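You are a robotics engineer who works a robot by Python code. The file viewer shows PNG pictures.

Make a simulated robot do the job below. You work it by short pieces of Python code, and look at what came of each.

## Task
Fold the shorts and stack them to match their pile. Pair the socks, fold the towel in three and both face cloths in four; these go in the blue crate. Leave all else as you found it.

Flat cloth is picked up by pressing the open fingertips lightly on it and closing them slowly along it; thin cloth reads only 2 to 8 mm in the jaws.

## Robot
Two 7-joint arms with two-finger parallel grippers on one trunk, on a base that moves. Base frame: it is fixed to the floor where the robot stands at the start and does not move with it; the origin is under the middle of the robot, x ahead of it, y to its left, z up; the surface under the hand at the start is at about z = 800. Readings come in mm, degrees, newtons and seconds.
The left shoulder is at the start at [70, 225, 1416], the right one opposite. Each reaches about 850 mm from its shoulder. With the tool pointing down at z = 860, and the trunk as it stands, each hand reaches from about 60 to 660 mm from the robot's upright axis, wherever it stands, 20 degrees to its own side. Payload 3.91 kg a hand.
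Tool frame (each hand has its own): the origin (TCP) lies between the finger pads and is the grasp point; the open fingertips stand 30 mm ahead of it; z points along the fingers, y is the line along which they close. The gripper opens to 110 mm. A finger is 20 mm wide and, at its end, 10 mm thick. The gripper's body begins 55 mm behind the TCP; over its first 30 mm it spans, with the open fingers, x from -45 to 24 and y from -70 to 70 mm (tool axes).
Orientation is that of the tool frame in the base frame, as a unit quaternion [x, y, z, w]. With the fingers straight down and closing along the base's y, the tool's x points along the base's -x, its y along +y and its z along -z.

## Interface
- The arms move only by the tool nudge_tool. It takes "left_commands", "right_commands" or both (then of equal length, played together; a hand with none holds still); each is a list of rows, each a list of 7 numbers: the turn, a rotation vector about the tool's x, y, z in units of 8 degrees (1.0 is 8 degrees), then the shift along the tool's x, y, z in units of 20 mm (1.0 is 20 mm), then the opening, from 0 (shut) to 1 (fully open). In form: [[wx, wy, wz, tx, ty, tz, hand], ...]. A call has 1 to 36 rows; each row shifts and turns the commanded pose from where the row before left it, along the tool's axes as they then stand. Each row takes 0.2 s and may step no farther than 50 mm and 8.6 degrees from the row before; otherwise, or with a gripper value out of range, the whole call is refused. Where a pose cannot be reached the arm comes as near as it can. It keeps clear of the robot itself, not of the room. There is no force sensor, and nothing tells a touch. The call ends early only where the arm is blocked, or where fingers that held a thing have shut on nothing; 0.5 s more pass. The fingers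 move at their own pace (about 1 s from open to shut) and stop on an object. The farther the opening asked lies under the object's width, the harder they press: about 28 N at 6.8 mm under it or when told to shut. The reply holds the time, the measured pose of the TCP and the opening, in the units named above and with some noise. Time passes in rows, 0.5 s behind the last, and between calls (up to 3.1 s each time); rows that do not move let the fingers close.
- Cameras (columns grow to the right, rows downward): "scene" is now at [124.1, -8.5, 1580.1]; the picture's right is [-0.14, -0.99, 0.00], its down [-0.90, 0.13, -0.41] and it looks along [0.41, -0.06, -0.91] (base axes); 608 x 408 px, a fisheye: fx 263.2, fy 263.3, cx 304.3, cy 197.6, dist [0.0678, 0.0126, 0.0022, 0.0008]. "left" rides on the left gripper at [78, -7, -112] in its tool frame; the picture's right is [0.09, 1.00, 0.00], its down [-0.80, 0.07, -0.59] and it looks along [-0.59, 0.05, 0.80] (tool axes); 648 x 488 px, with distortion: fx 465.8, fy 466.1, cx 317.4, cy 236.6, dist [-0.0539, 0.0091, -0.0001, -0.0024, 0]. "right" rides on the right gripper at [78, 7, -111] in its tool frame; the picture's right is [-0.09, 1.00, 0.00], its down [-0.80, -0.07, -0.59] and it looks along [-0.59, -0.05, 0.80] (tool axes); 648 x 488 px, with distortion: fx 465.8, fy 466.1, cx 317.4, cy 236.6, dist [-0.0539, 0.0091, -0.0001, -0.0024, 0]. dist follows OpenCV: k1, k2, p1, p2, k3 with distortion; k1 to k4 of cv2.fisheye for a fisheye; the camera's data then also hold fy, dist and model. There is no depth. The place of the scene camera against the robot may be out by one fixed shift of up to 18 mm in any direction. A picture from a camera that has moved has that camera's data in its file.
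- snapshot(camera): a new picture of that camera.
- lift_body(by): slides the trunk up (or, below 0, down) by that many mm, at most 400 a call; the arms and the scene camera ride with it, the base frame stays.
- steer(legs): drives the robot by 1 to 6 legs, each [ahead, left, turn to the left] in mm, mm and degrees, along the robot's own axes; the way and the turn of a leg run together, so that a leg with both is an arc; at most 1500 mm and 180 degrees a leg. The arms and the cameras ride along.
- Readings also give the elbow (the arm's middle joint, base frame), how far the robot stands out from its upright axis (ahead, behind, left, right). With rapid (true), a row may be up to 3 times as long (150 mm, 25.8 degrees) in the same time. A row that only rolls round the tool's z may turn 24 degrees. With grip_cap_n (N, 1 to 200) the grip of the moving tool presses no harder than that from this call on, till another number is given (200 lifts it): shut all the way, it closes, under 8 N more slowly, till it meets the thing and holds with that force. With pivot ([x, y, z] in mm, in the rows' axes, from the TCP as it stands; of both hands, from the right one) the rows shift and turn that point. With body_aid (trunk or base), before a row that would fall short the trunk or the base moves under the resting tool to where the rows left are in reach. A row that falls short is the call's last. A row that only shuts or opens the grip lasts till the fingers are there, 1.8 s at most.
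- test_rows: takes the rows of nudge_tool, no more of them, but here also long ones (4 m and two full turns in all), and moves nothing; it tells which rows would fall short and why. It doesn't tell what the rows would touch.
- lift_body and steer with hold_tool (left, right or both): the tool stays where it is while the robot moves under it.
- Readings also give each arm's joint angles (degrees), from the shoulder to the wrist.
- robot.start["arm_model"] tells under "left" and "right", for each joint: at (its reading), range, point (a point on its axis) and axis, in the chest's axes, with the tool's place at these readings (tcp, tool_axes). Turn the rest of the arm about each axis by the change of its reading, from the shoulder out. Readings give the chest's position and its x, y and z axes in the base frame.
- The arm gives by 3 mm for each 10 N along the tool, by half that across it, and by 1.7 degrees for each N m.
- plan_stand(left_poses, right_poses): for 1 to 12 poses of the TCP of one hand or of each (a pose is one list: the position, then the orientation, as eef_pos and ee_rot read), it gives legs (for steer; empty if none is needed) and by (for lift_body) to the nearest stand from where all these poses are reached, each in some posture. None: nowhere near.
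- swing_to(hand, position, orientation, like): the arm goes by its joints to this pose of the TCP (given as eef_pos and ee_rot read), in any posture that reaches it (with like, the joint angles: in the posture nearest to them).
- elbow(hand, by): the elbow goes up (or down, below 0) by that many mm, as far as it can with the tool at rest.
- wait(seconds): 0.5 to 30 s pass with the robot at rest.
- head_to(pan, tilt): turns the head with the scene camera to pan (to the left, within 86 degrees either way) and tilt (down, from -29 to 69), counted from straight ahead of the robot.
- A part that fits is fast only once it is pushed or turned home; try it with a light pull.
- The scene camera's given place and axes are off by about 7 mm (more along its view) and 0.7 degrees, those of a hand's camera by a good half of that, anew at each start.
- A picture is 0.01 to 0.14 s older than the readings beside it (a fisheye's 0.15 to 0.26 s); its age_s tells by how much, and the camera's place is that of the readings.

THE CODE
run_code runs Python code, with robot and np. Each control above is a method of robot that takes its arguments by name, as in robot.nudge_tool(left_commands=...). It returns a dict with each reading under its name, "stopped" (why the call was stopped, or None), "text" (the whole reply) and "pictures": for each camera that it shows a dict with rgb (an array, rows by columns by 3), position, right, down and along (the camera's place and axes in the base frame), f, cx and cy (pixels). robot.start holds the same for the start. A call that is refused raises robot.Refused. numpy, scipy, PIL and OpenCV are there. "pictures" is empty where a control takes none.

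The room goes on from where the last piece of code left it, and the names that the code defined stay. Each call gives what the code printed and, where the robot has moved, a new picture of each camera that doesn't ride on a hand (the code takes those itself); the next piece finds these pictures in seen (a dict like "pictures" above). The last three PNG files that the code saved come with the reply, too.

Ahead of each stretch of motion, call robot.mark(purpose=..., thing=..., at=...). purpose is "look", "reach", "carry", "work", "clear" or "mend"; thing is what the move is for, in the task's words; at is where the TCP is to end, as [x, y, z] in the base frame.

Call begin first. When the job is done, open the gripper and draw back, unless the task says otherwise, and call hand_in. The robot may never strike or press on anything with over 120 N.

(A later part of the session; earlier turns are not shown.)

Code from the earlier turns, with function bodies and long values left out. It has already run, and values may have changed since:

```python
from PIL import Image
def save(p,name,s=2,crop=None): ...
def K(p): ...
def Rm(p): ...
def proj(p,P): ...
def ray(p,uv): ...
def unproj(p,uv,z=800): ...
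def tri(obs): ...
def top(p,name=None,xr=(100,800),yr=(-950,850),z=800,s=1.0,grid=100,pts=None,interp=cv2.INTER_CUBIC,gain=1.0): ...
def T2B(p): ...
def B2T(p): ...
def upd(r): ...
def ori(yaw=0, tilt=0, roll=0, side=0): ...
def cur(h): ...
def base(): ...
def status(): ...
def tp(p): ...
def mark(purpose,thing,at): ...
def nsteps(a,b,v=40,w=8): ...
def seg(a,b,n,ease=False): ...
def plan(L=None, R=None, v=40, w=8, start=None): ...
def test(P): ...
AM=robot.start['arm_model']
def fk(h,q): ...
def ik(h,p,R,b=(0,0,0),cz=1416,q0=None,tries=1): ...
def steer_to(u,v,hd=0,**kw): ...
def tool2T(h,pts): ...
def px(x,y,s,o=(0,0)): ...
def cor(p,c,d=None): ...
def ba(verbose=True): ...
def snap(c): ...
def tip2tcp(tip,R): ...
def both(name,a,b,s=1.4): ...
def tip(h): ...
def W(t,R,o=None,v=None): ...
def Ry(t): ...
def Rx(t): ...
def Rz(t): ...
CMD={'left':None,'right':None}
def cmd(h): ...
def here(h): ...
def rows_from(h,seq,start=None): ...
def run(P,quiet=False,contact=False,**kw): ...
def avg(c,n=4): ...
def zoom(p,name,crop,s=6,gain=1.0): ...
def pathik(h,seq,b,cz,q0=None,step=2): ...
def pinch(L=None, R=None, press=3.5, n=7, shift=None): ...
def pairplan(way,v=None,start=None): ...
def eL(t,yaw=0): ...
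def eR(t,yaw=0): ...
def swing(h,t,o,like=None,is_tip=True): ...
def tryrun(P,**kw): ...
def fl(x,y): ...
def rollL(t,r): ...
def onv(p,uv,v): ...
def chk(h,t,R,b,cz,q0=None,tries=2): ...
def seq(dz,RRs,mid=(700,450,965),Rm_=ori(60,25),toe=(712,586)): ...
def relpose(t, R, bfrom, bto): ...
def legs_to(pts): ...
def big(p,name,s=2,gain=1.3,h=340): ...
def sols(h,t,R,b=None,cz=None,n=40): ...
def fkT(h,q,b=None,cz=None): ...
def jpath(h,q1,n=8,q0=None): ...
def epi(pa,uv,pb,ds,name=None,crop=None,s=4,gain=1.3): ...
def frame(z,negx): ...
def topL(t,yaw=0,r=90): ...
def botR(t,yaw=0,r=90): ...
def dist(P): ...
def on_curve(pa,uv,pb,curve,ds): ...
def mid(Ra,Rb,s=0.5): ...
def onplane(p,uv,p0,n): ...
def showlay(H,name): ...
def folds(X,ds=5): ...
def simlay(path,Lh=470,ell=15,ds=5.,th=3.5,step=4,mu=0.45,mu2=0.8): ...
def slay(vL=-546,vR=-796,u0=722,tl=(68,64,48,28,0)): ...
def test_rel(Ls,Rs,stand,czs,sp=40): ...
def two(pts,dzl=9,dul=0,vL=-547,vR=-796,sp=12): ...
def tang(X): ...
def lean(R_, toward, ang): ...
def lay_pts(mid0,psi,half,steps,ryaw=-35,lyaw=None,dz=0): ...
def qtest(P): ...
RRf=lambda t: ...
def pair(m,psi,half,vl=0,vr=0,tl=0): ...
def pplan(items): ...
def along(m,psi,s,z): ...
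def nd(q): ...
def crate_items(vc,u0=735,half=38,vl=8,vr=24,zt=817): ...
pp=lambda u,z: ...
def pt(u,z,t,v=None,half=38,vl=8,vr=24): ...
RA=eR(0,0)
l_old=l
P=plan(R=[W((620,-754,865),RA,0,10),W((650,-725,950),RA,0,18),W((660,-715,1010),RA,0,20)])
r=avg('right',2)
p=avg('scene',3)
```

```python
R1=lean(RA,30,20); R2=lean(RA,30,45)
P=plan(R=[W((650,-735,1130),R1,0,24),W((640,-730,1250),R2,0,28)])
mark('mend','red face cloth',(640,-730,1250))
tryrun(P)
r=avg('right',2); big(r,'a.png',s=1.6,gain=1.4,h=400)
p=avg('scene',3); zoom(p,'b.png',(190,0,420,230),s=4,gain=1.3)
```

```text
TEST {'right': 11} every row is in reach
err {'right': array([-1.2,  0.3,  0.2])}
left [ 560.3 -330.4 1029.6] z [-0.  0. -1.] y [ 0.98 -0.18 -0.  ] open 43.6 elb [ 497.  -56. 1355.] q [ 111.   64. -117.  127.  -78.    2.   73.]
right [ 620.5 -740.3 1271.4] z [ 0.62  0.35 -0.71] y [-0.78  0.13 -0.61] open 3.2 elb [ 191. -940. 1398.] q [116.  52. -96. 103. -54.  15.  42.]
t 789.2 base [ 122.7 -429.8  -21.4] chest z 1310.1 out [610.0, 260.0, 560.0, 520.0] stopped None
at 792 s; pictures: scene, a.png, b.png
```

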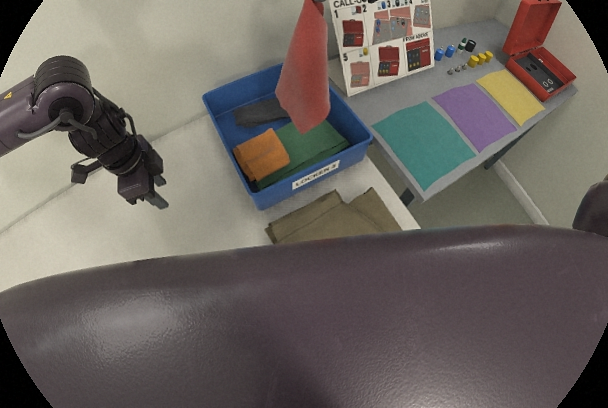

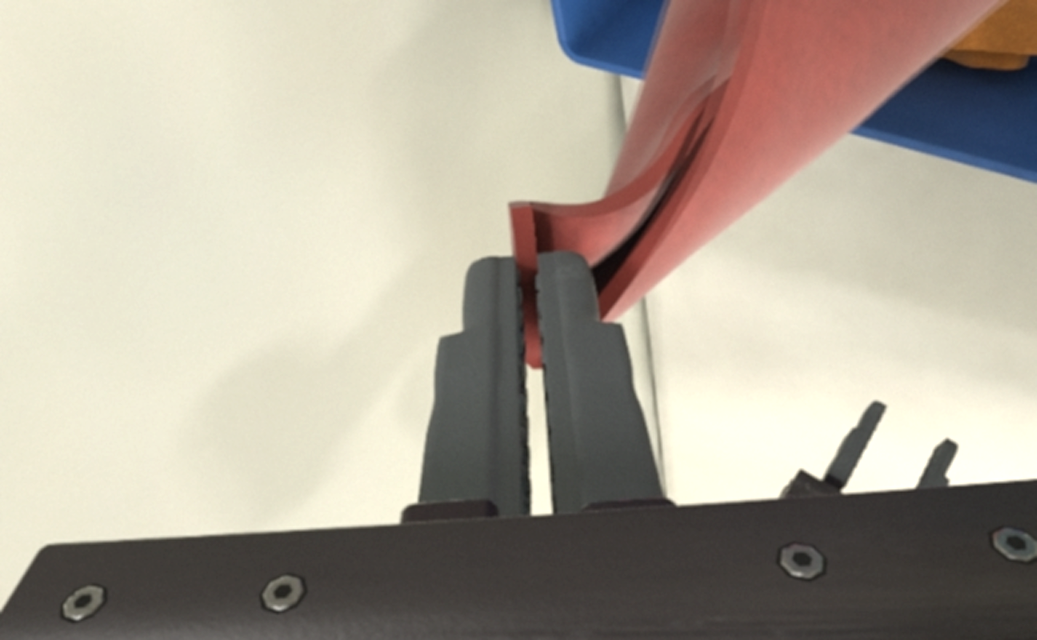

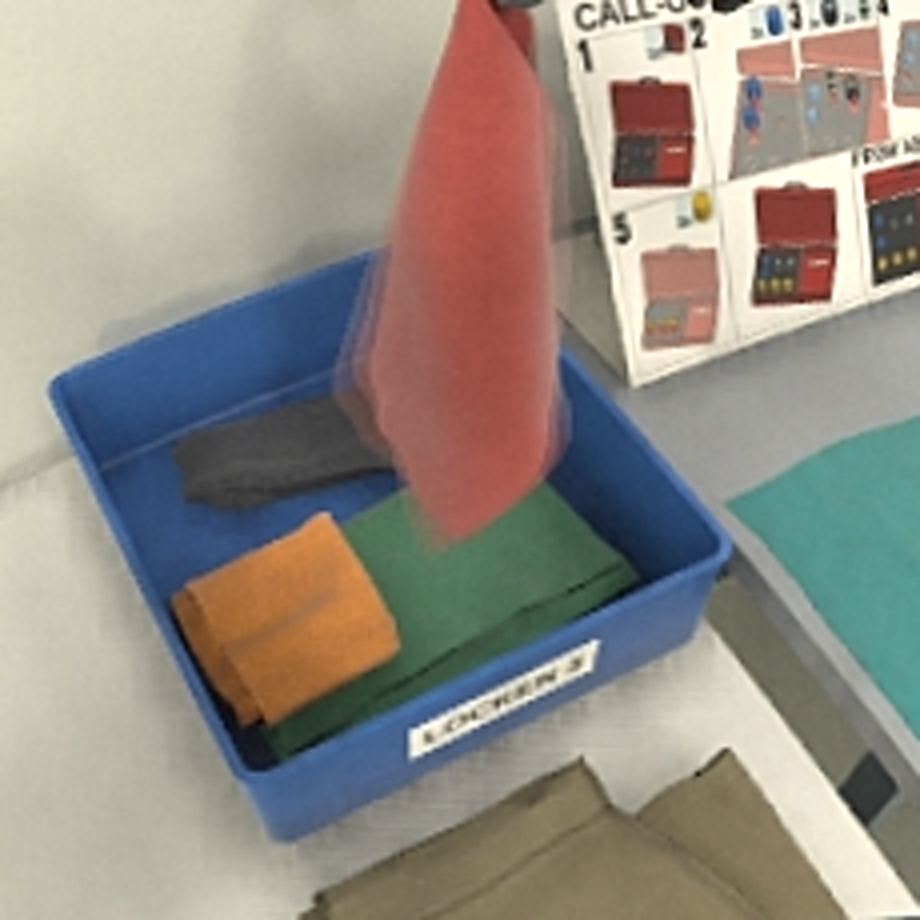

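```python
d=np.array([np.cos(np.radians(-21)),np.sin(np.radians(-21)),0])
print(onplane(p,np.array([312,131.]),np.array([630,-730,1000.]),d))
S3=(115,-100,0)
t_,R_=relpose((760,-190,1272),lean(eR(0,10),45,45),S3,base())
print(t_)
P=plan(R=[W(t_,R_,0,20)])
mark('mend','red face cloth',(760,-190,1272))
if tryrun(P,quiet=True):
    r=upd(robot.steer(legs=legs_to([S3]))); CMD['left']=CMD['right']=None
    status(); print(tip('left'),tip('right'))
r=snap('right'); l=snap('left'); both('a.png',l,r)
p=snap('scene'); zoom(p,'b.png',(190,0,420,230),s=4,gain=1.3)
```

```text
[ 631.6509854  -725.699036    872.04498243]
[ 690.39209064 -748.94054933 1272.        ]
TEST {'right': 3} every row is in reach
left [ 491.   147.7 1029.4] z [-0. -0. -1.] y [ 0.98  0.19 -0.  ] open 43.6 elb [ 334.  381. 1356.] q [ 111.   64. -117.  127.  -78.    2.   73.]
right [ 746.8 -210.8 1292.9] z [ 0.5  0.5 -0.7] y [-0.81  0.   -0.58] open 3.1 elb [ 391. -523. 1413.] q [117.  44. -97.  90. -55.  14.  48.]
t 796.6 base [ 113.2 -104.2   -0.5] chest z 1311.0 out [660.0, 260.0, 560.0, 490.0] stopped None
[490.92701977 147.69175177 999.40012003] [ 761.87217439 -195.85551188 1271.75213505]
at 798 s; pictures: scene, a.png, b.png
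```

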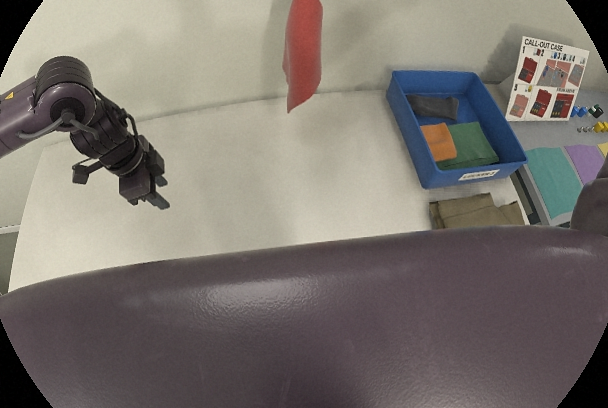

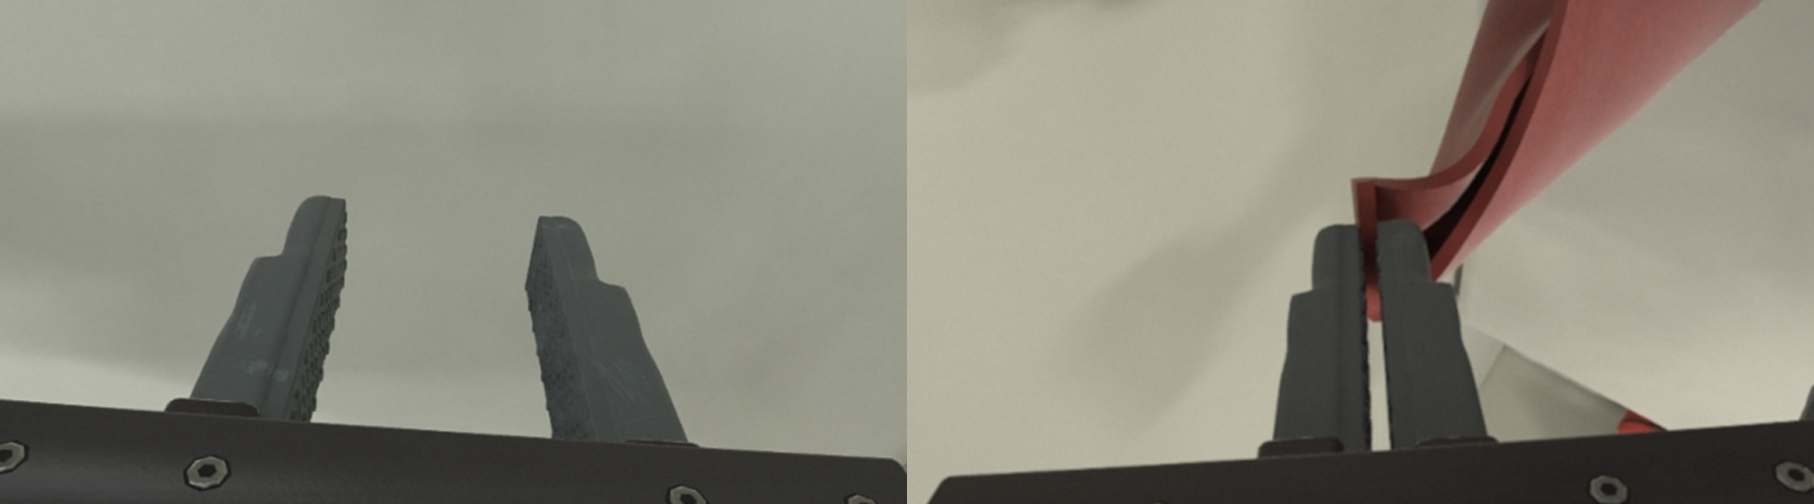

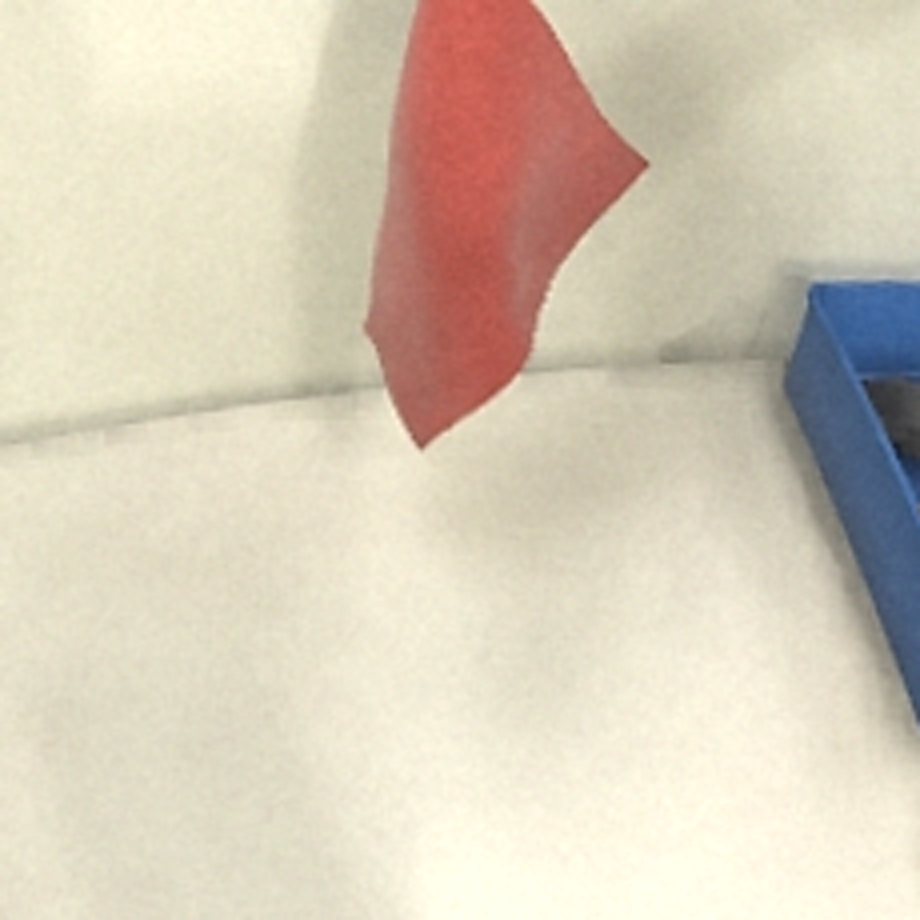

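```python
Rr=lambda t: lean(eR(0,10),45,t)
P=plan(R=[W((775,-196,1160),Rr(35),0,30),W((745,-196,1110),Rr(30),0,24),W((660,-196,1020),Rr(22),0,28),W((550,-196,910),Rr(12),0,28),W((440,-196,822),Rr(5),0,26)])
mark('mend','red face cloth',(440,-196,822))
tryrun(P)
r=snap('right'); l=snap('left'); both('a.png',l,r)
p=avg('scene',3); top(p,'b.png',xr=(350,900),yr=(-480,100),z=803,s=1.6,grid=50,gain=1.2)
```

```text
TEST {'right': 24} every row is in reach
err {'right': array([ 0.1, -0.8,  1.1])}
left [ 491.   147.3 1029.4] z [-0. -0. -1.] y [ 0.98  0.19 -0.  ] open 43.6 elb [ 334.  381. 1355.] q [ 111.   64. -117.  127.  -78.    2.   73.]
right [ 438.2 -198.6  853. ] z [ 0.07  0.06 -1.  ] y [-0.98 -0.17 -0.07] open 3.1 elb [ 447. -468. 1257.] q [  81.   30. -122.  116.  -54.  -26.   69.]
t 804.9 base [ 113.2 -104.3   -0.5] chest z 1309.4 out [430.0, 260.0, 560.0, 440.0] stopped None
at 805 s; pictures: scene, a.png, b.png
```

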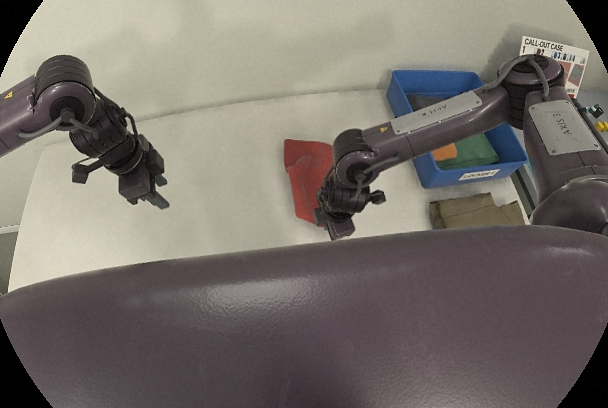

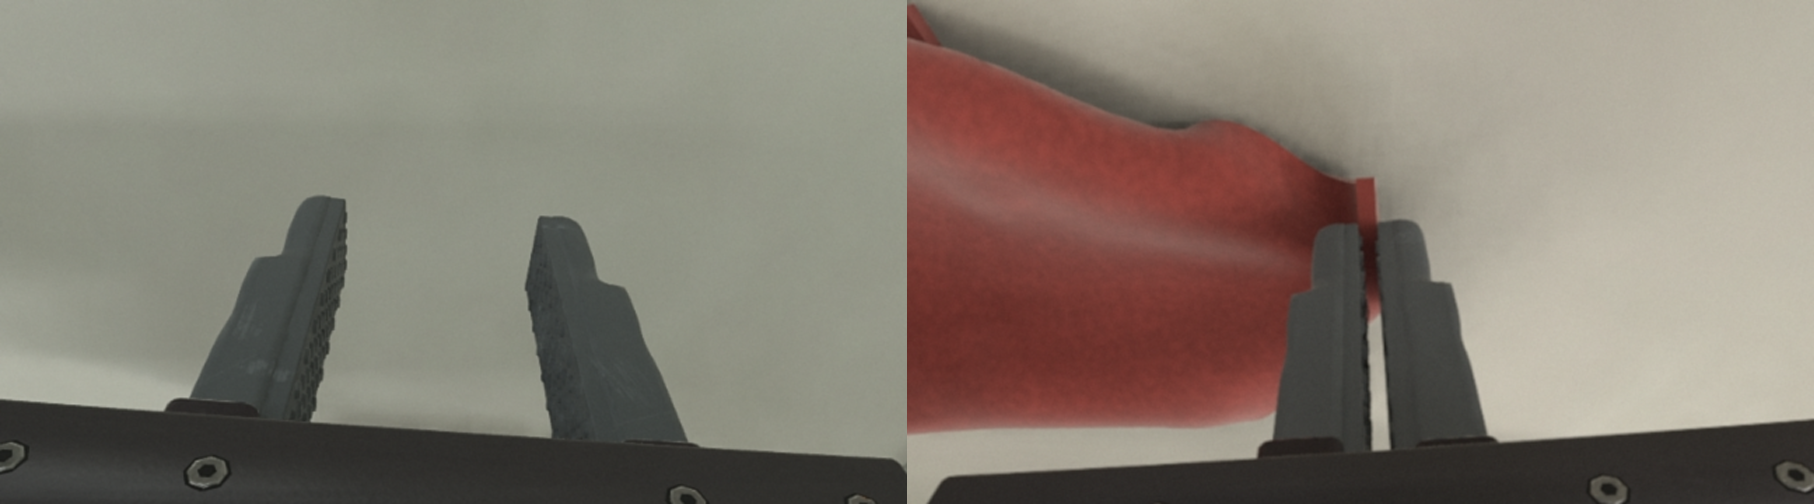

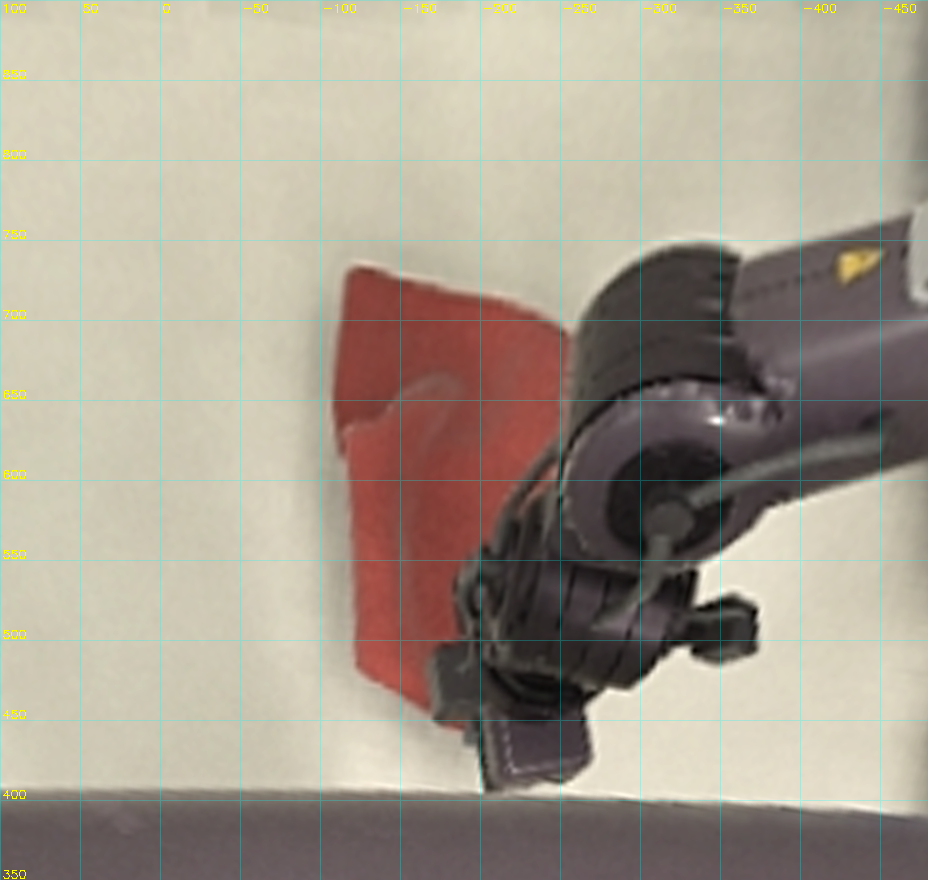

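```python
P=plan(L=[W((660,-90,930),eL(0,0),44,40)])
mark('mend','red face cloth',(660,-90,930))
tryrun(P)
l=avg('left',3); big(l,'a.png',s=2,gain=1.4,h=440)
top(l,'b.png',xr=(400,850),yr=(-400,0),z=805,s=2,grid=50,gain=1.4)
```

```text
TEST {'left': 8} every row is in reach
err {'left': array([1. , 0. , 0.3])}
left [661.  -90.  960.3] z [ 0.  0. -1.] y [1. 0. 0.] open 43.6 elb [ 490.  127. 1322.] q [  94.    5. -114.   68.  -69.   12.   65.]
right [ 438.5 -199.9  852.3] z [ 0.06  0.06 -1.  ] y [-0.98 -0.17 -0.07] open 3.1 elb [ 446. -469. 1257.] q [  81.   30. -123.  115.  -54.  -26.   69.]
t 807.7 base [ 113.2 -104.3   -0.5] chest z 1311.1 out [600.0, 260.0, 310.0, 440.0] stopped None
at 808 s; pictures: scene, a.png, b.png
```

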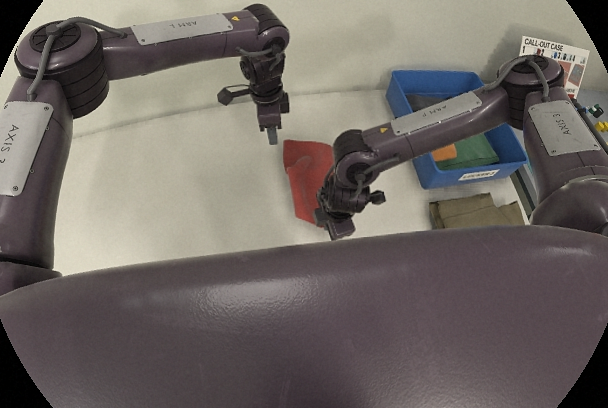

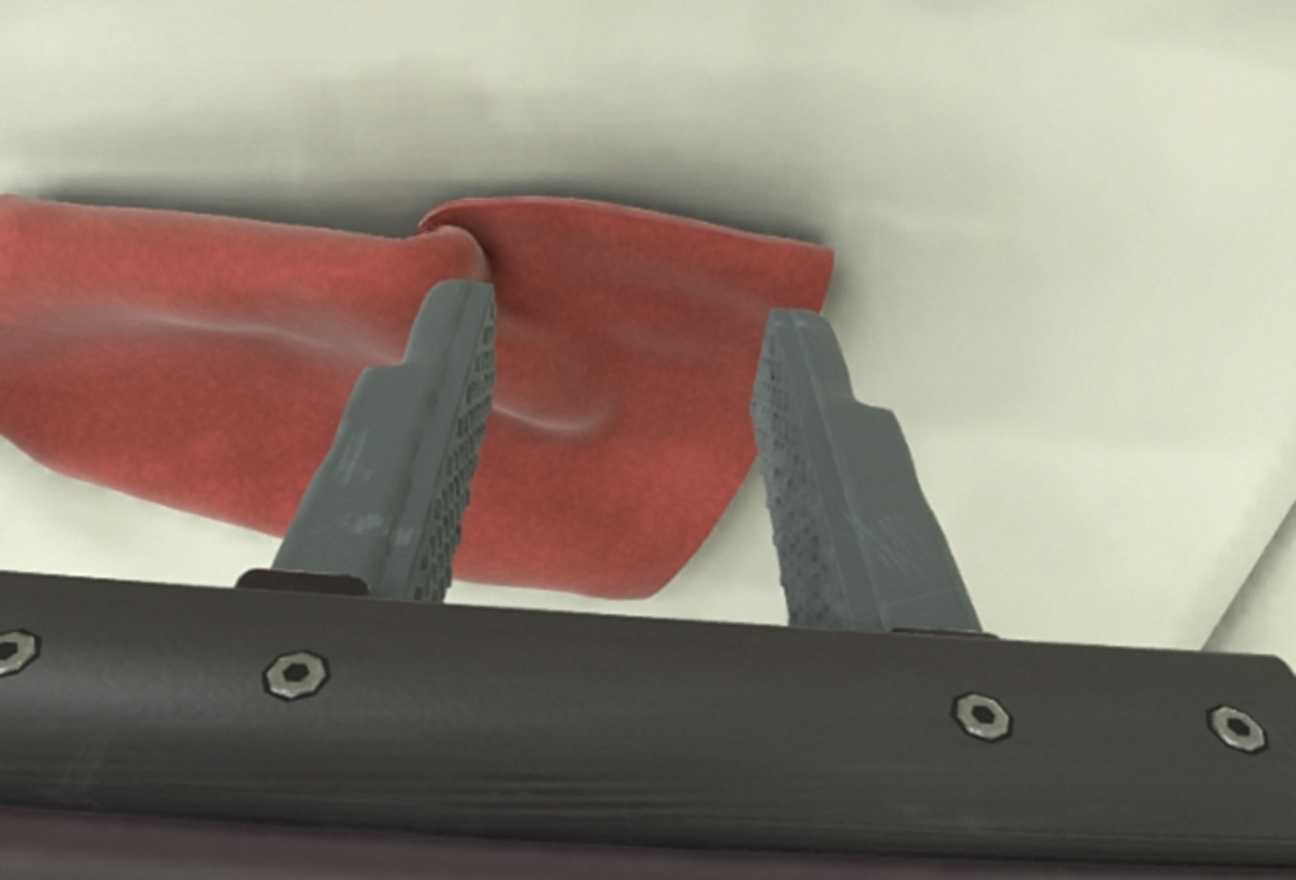

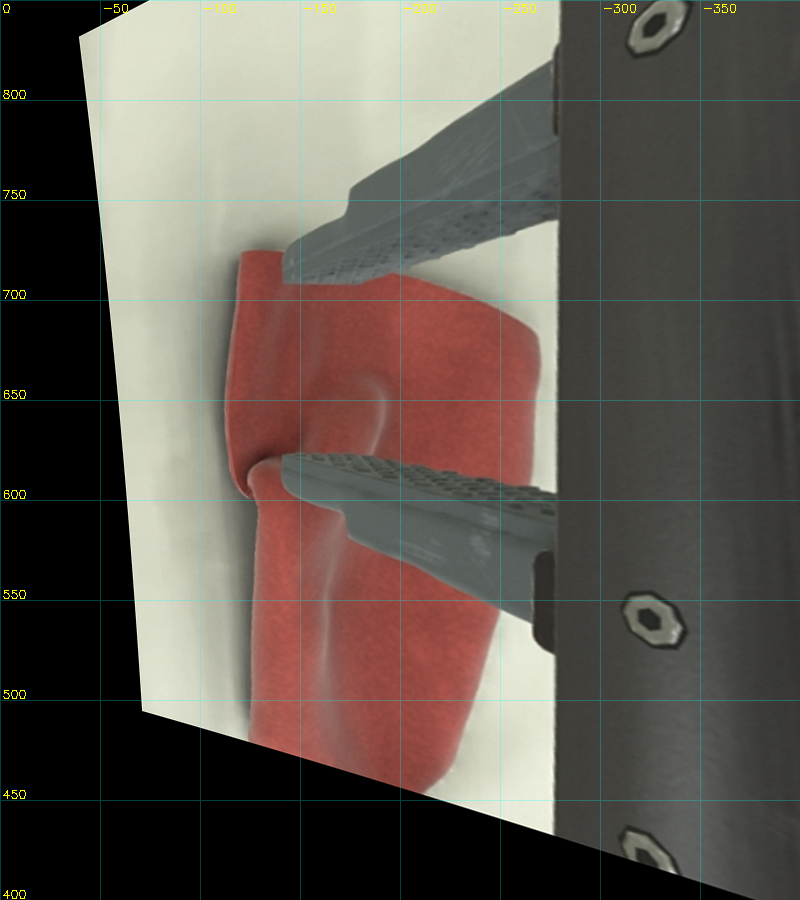

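```python
RB=lean(eL(0,0),-90,55)
P=plan(L=[W((640,10,935),lean(eL(0,0),-90,25),60,30),W((620,50,940),RB,70,30)],R=[W((500,-196,960),Rr(8),0,30),W((620,-196,1105),Rr(10),0,28)])
mark('mend','red face cloth',(620,-196,1105))
tryrun(P)
upd(robot.wait(seconds=1.5))
l=snap('left'); r=snap('right'); both('a.png',l,r)
p=snap('scene'); zoom(p,'b.png',(220,20,400,200),s=5,gain=1.3)
```

```text
TEST {'left': 12, 'right': 12} every row is in reach
err {'left': array([-1.4,  0.3,  0.2]), 'right': array([ 0.5,  2.6, -1.2])}
left [618.6  74.9 957.4] z [-0.   -0.82 -0.57] y [ 1. -0. -0.] open 68.6 elb [ 359.  366. 1271.] q [  78.   59. -109.   87.  -29.   42.   40.]
right [ 616.8 -197.1 1133.3] z [ 0.12  0.12 -0.99] y [-0.98 -0.17 -0.14] open 3.1 elb [ 422. -471. 1431.] q [ 118.   31. -110.  103.  -70.   18.   62.]
t 811.2 base [ 113.2 -104.3   -0.5] chest z 1311.0 out [550.0, 260.0, 540.0, 440.0] stopped None
at 815 s; pictures: scene, a.png, b.png
```

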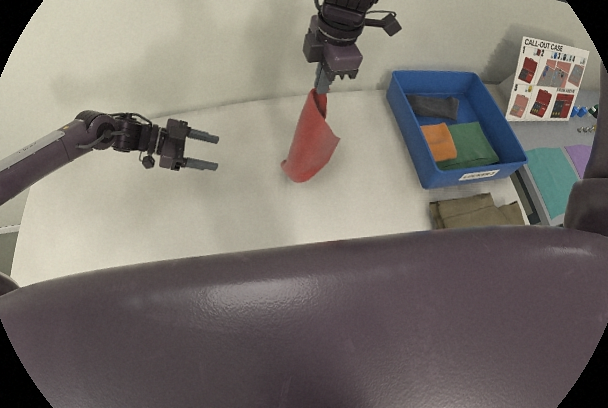

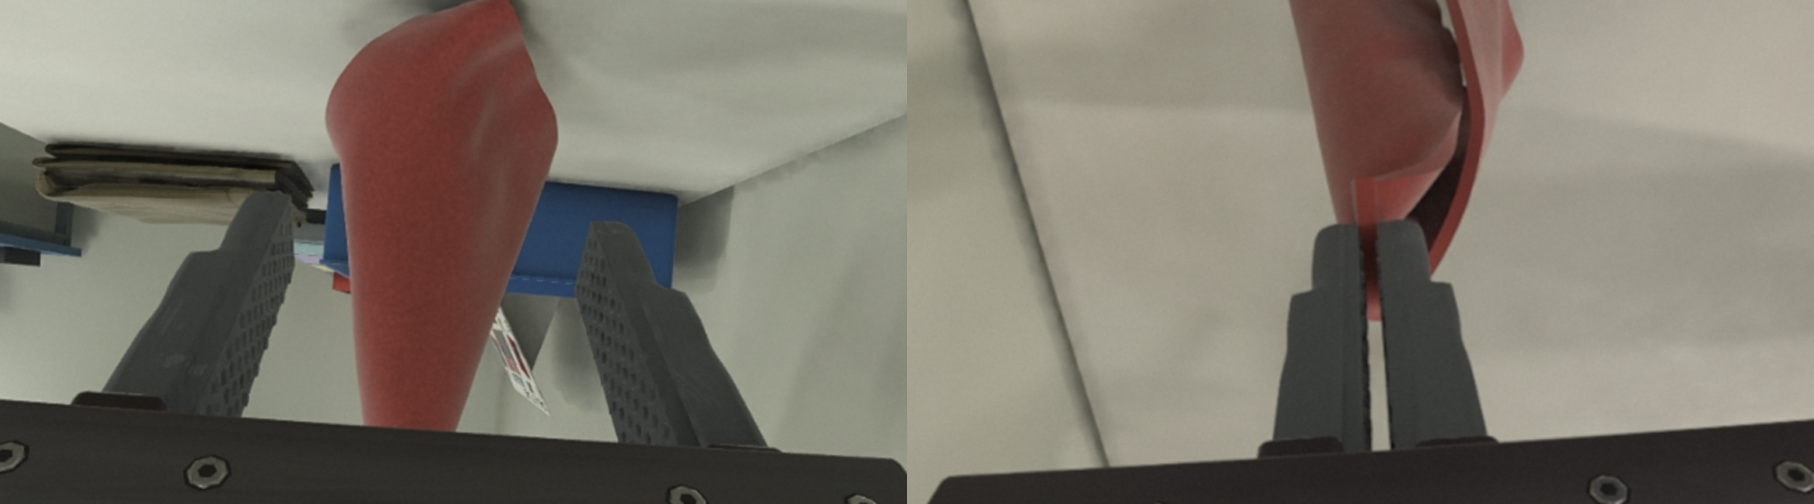

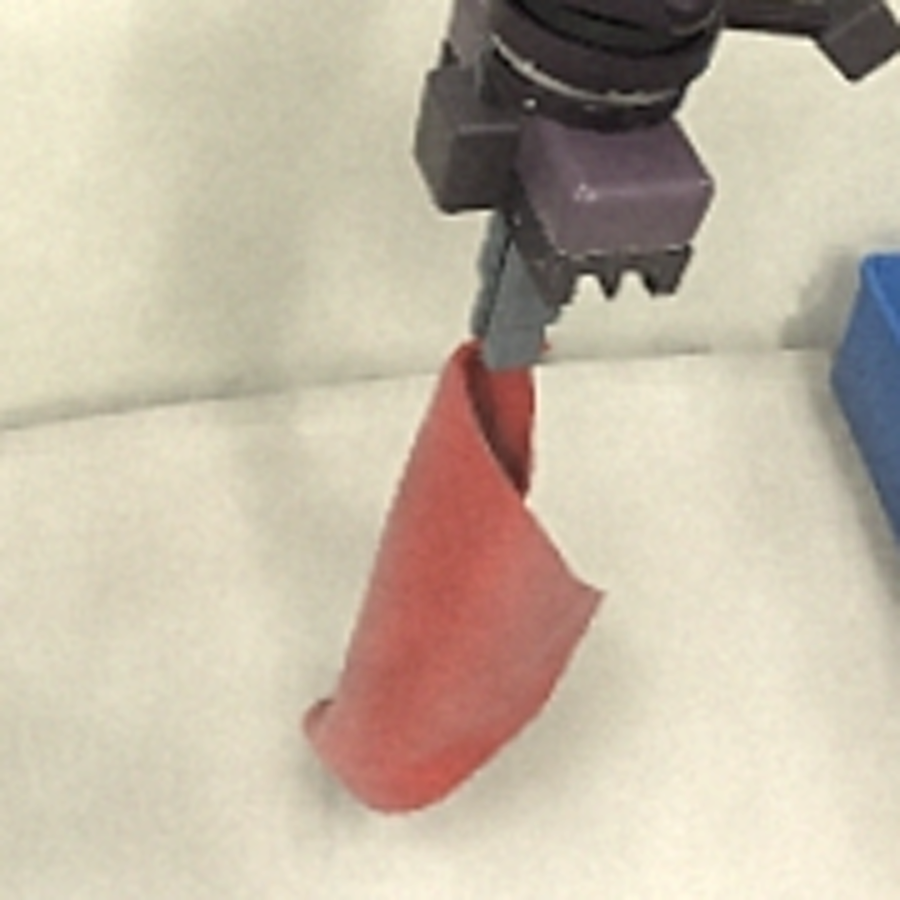

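```python
print(AM['right']['range'])
P=plan(R=[W((620,-196,1145),eR(0,95),0,28),W((620,-196,1128),eR(0,185),0,28)])
mark('mend','red face cloth',(620,-196,1128))
if tryrun(P):
    upd(robot.wait(seconds=1.5))
l=snap('left'); r=snap('right'); both('a.png',l,r)
p=snap('scene'); zoom(p,'b.png',(220,20,400,200),s=5,gain=1.3)
```

```text
[[-66.0, 170.0], [-23.0, 147.0], [-147.0, 147.0], [2.0, 144.0], [-84.0, 84.0], [-115.0, 115.0], [-172.0, 172.0]]
TEST {'right': 23} every row is in reach
err {'right': array([0.5, 0.2, 0.5])}
left [618.9  74.4 957.5] z [-0.01 -0.82 -0.57] y [ 1. -0. -0.] open 68.6 elb [ 360.  365. 1271.] q [  78.   59. -109.   87.  -29.   42.   40.]
right [ 620.5 -195.8 1158.5] z [-0.01 -0.   -1.  ] y [ 1.    0.09 -0.01] open 3.1 elb [ 405. -397. 1506.] q [ 134.   16. -130.   96.  -60.   39. -110.]
t 820.4 base [ 113.2 -104.3   -0.5] chest z 1311.5 out [560.0, 260.0, 540.0, 360.0] stopped None
at 823 s; pictures: scene, a.png, b.png
```

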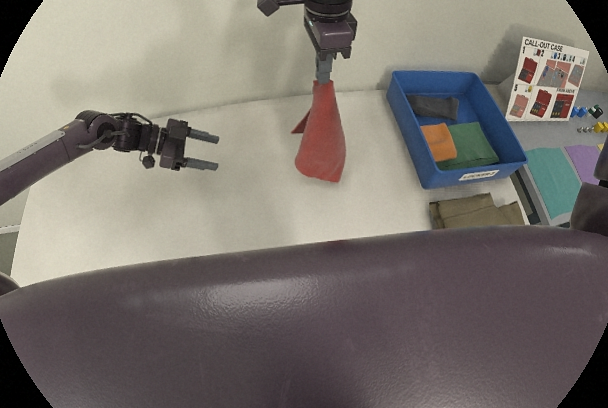

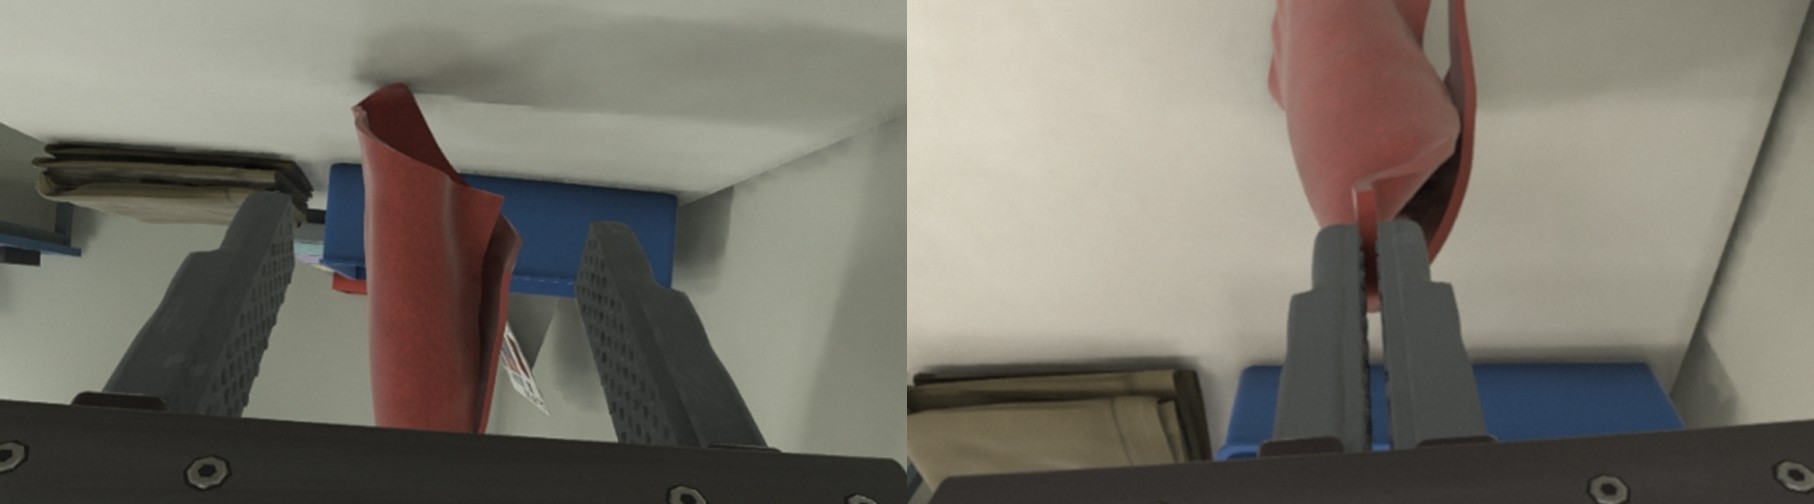

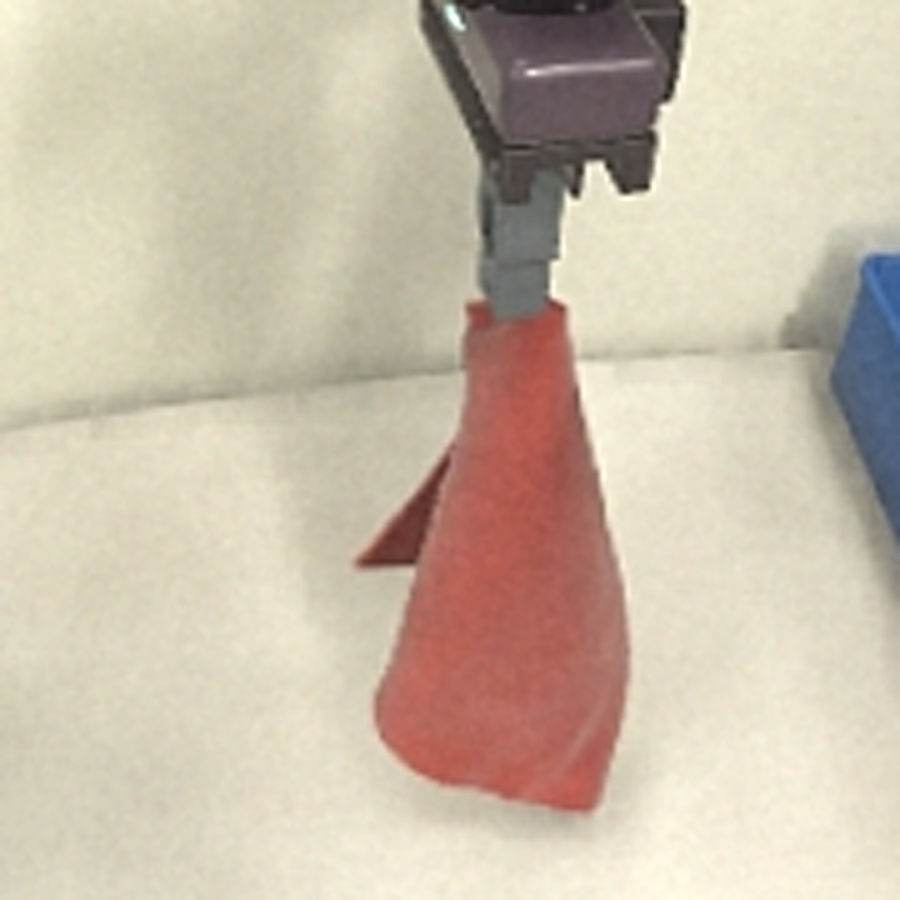

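```python
for i in range(2):
    l=snap('left'); p=snap('scene')
    zoom(l,f'l{i}.png',(230,40,420,330),s=3,gain=1.6); zoom(p,f'p{i}.png',(280,70,360,190),s=7.25,gain=1.4)
Image.fromarray(np.hstack([np.array(Image.open(f))[:868] for f in ['l0.png','l1.png','p0.png','p1.png']])).save('a.png')
for xy in [(503,196),(520,243)]:
    print(tri([(l,px(*xy,1.4)),(p,px(357,565,5,(220,20)))]))
```

```text
(array([ 664.42815383, -135.89309021,  901.13568391]), [array([12.2, 11.4]), array([0.4, 4.7])])
(array([ 666.11504083, -135.71293048,  917.78697318]), [array([0.7, 0.7]), array([0. , 0.3])])
at 823 s; pictures: p0.png, l1.png, p1.png
```

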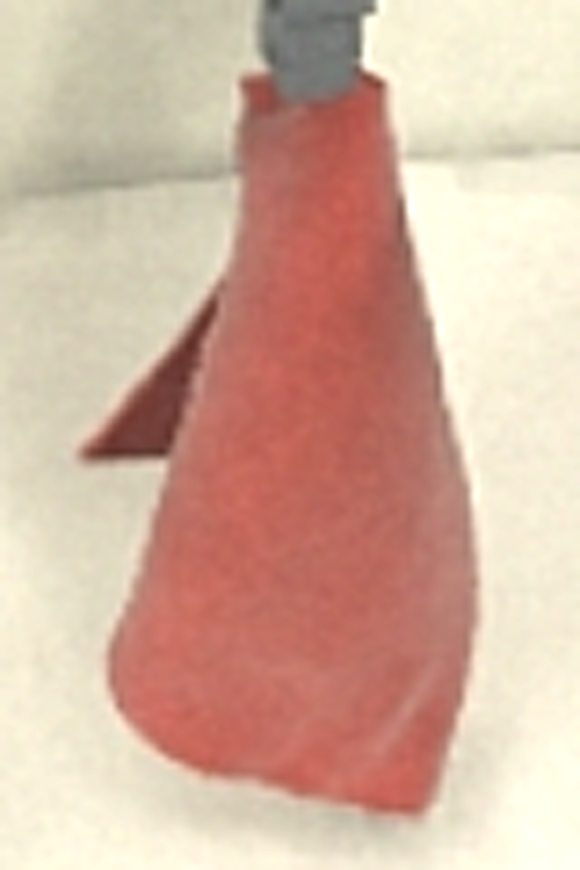

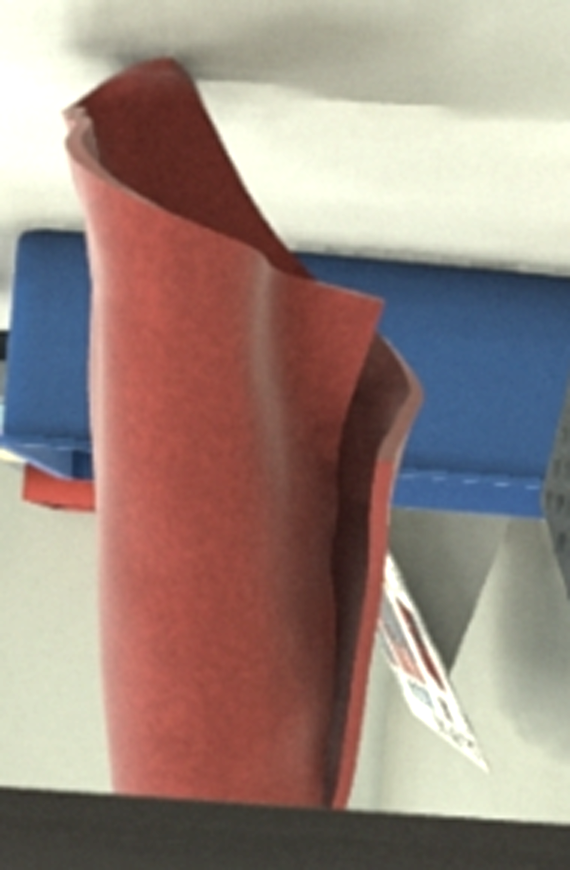

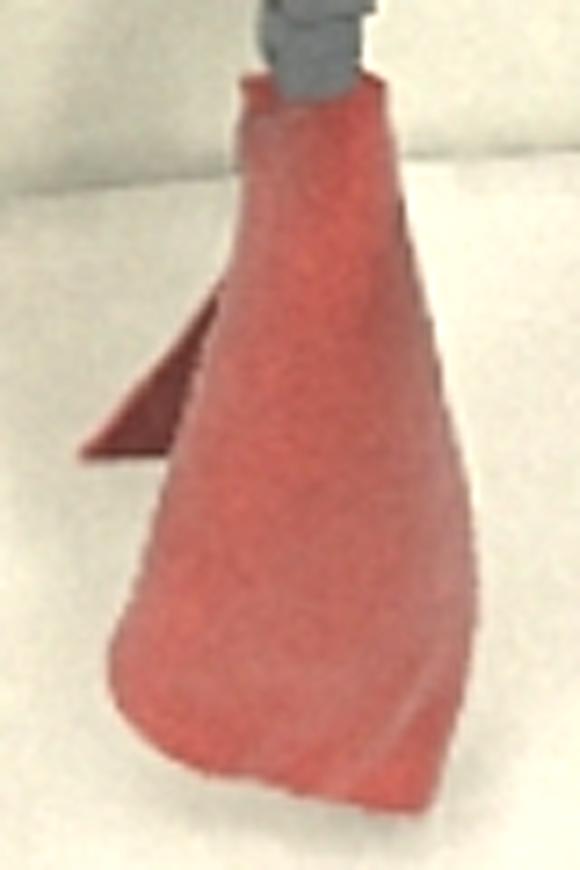

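```python
RB=lean(eL(0,0),-90,62)
P=plan(L=[W((662,-90,935),RB,40,30),W((664,-125,927),RB,38,16)])
mark('mend','red face cloth',(664,-156,920))
tryrun(P,contact=True,quiet=True)
l=snap('left'); p=snap('scene'); big(l,'a.png',s=1.6,gain=1.4,h=400); zoom(p,'b.png',(240,60,370,190),s=6,gain=1.4)
```

```text
TEST {'left': 8} every row is in reach
at 826 s; pictures: scene, a.png, b.png
```

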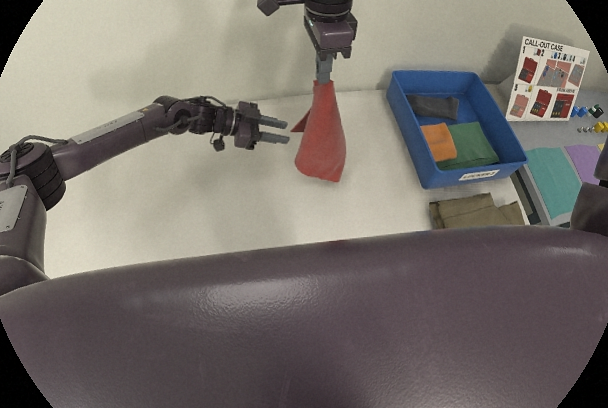

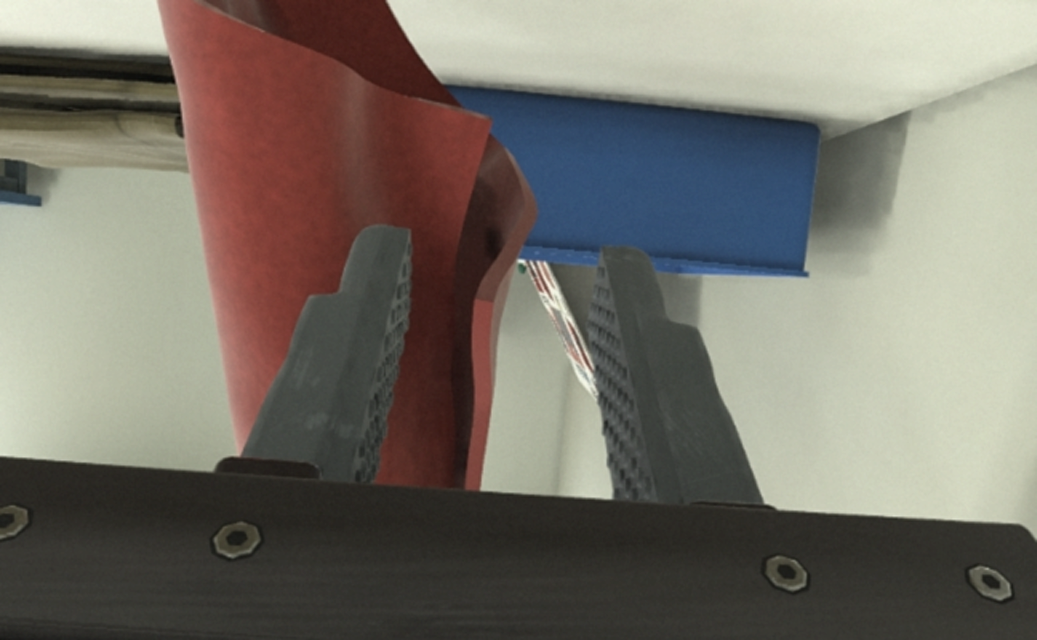

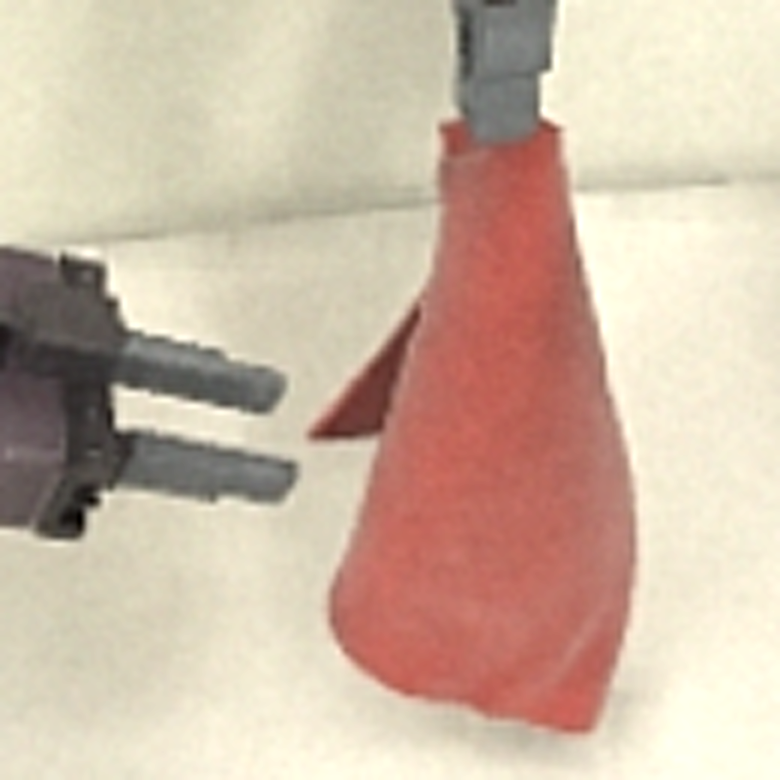

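```python
q=tri([(l,px(485,301,1.6)),(p,px(308,436,6,(240,60)))]); print(q)
B_=q[0]
tg=np.array([B_[0]+1.5,B_[1]-23,B_[2]+1])
if abs(tg[2]-930)<15 and abs(tg[0]-662)<10:
    P=plan(L=[W(tg,RB,36,12),W(tg,RB,0,-4),W(tg,RB,0,-2)])
    run(P)
l=snap('left'); p=snap('scene'); big(l,'a.png',s=1.6,gain=1.4,h=400); zoom(p,'b.png',(240,60,370,190),s=6,gain=1.4)
```

```text
(array([ 658.8910272 , -135.50236337,  931.76704946]), [array([-2.9, -2.7]), array([-0.1, -0.6])])
err {'left': array([ 0.5, -0.6, -0.9])}
left [ 660.9 -132.7  946. ] z [ 0.   -0.88 -0.47] y [1. 0. 0.] open 2.9 elb [ 438.  259. 1211.] q [ 68.  32. -99.  75. -20.  32.  51.]
right [ 620.4 -196.6 1158.3] z [-0.01 -0.   -1.  ] y [ 1.    0.09 -0.01] open 3.1 elb [ 405. -398. 1505.] q [ 134.   16. -130.   96.  -60.   39. -110.]
t 829.4 base [ 113.2 -104.3   -0.5] chest z 1310.9 out [600.0, 260.0, 440.0, 360.0] stopped None
at 830 s; pictures: scene, a.png, b.png
```

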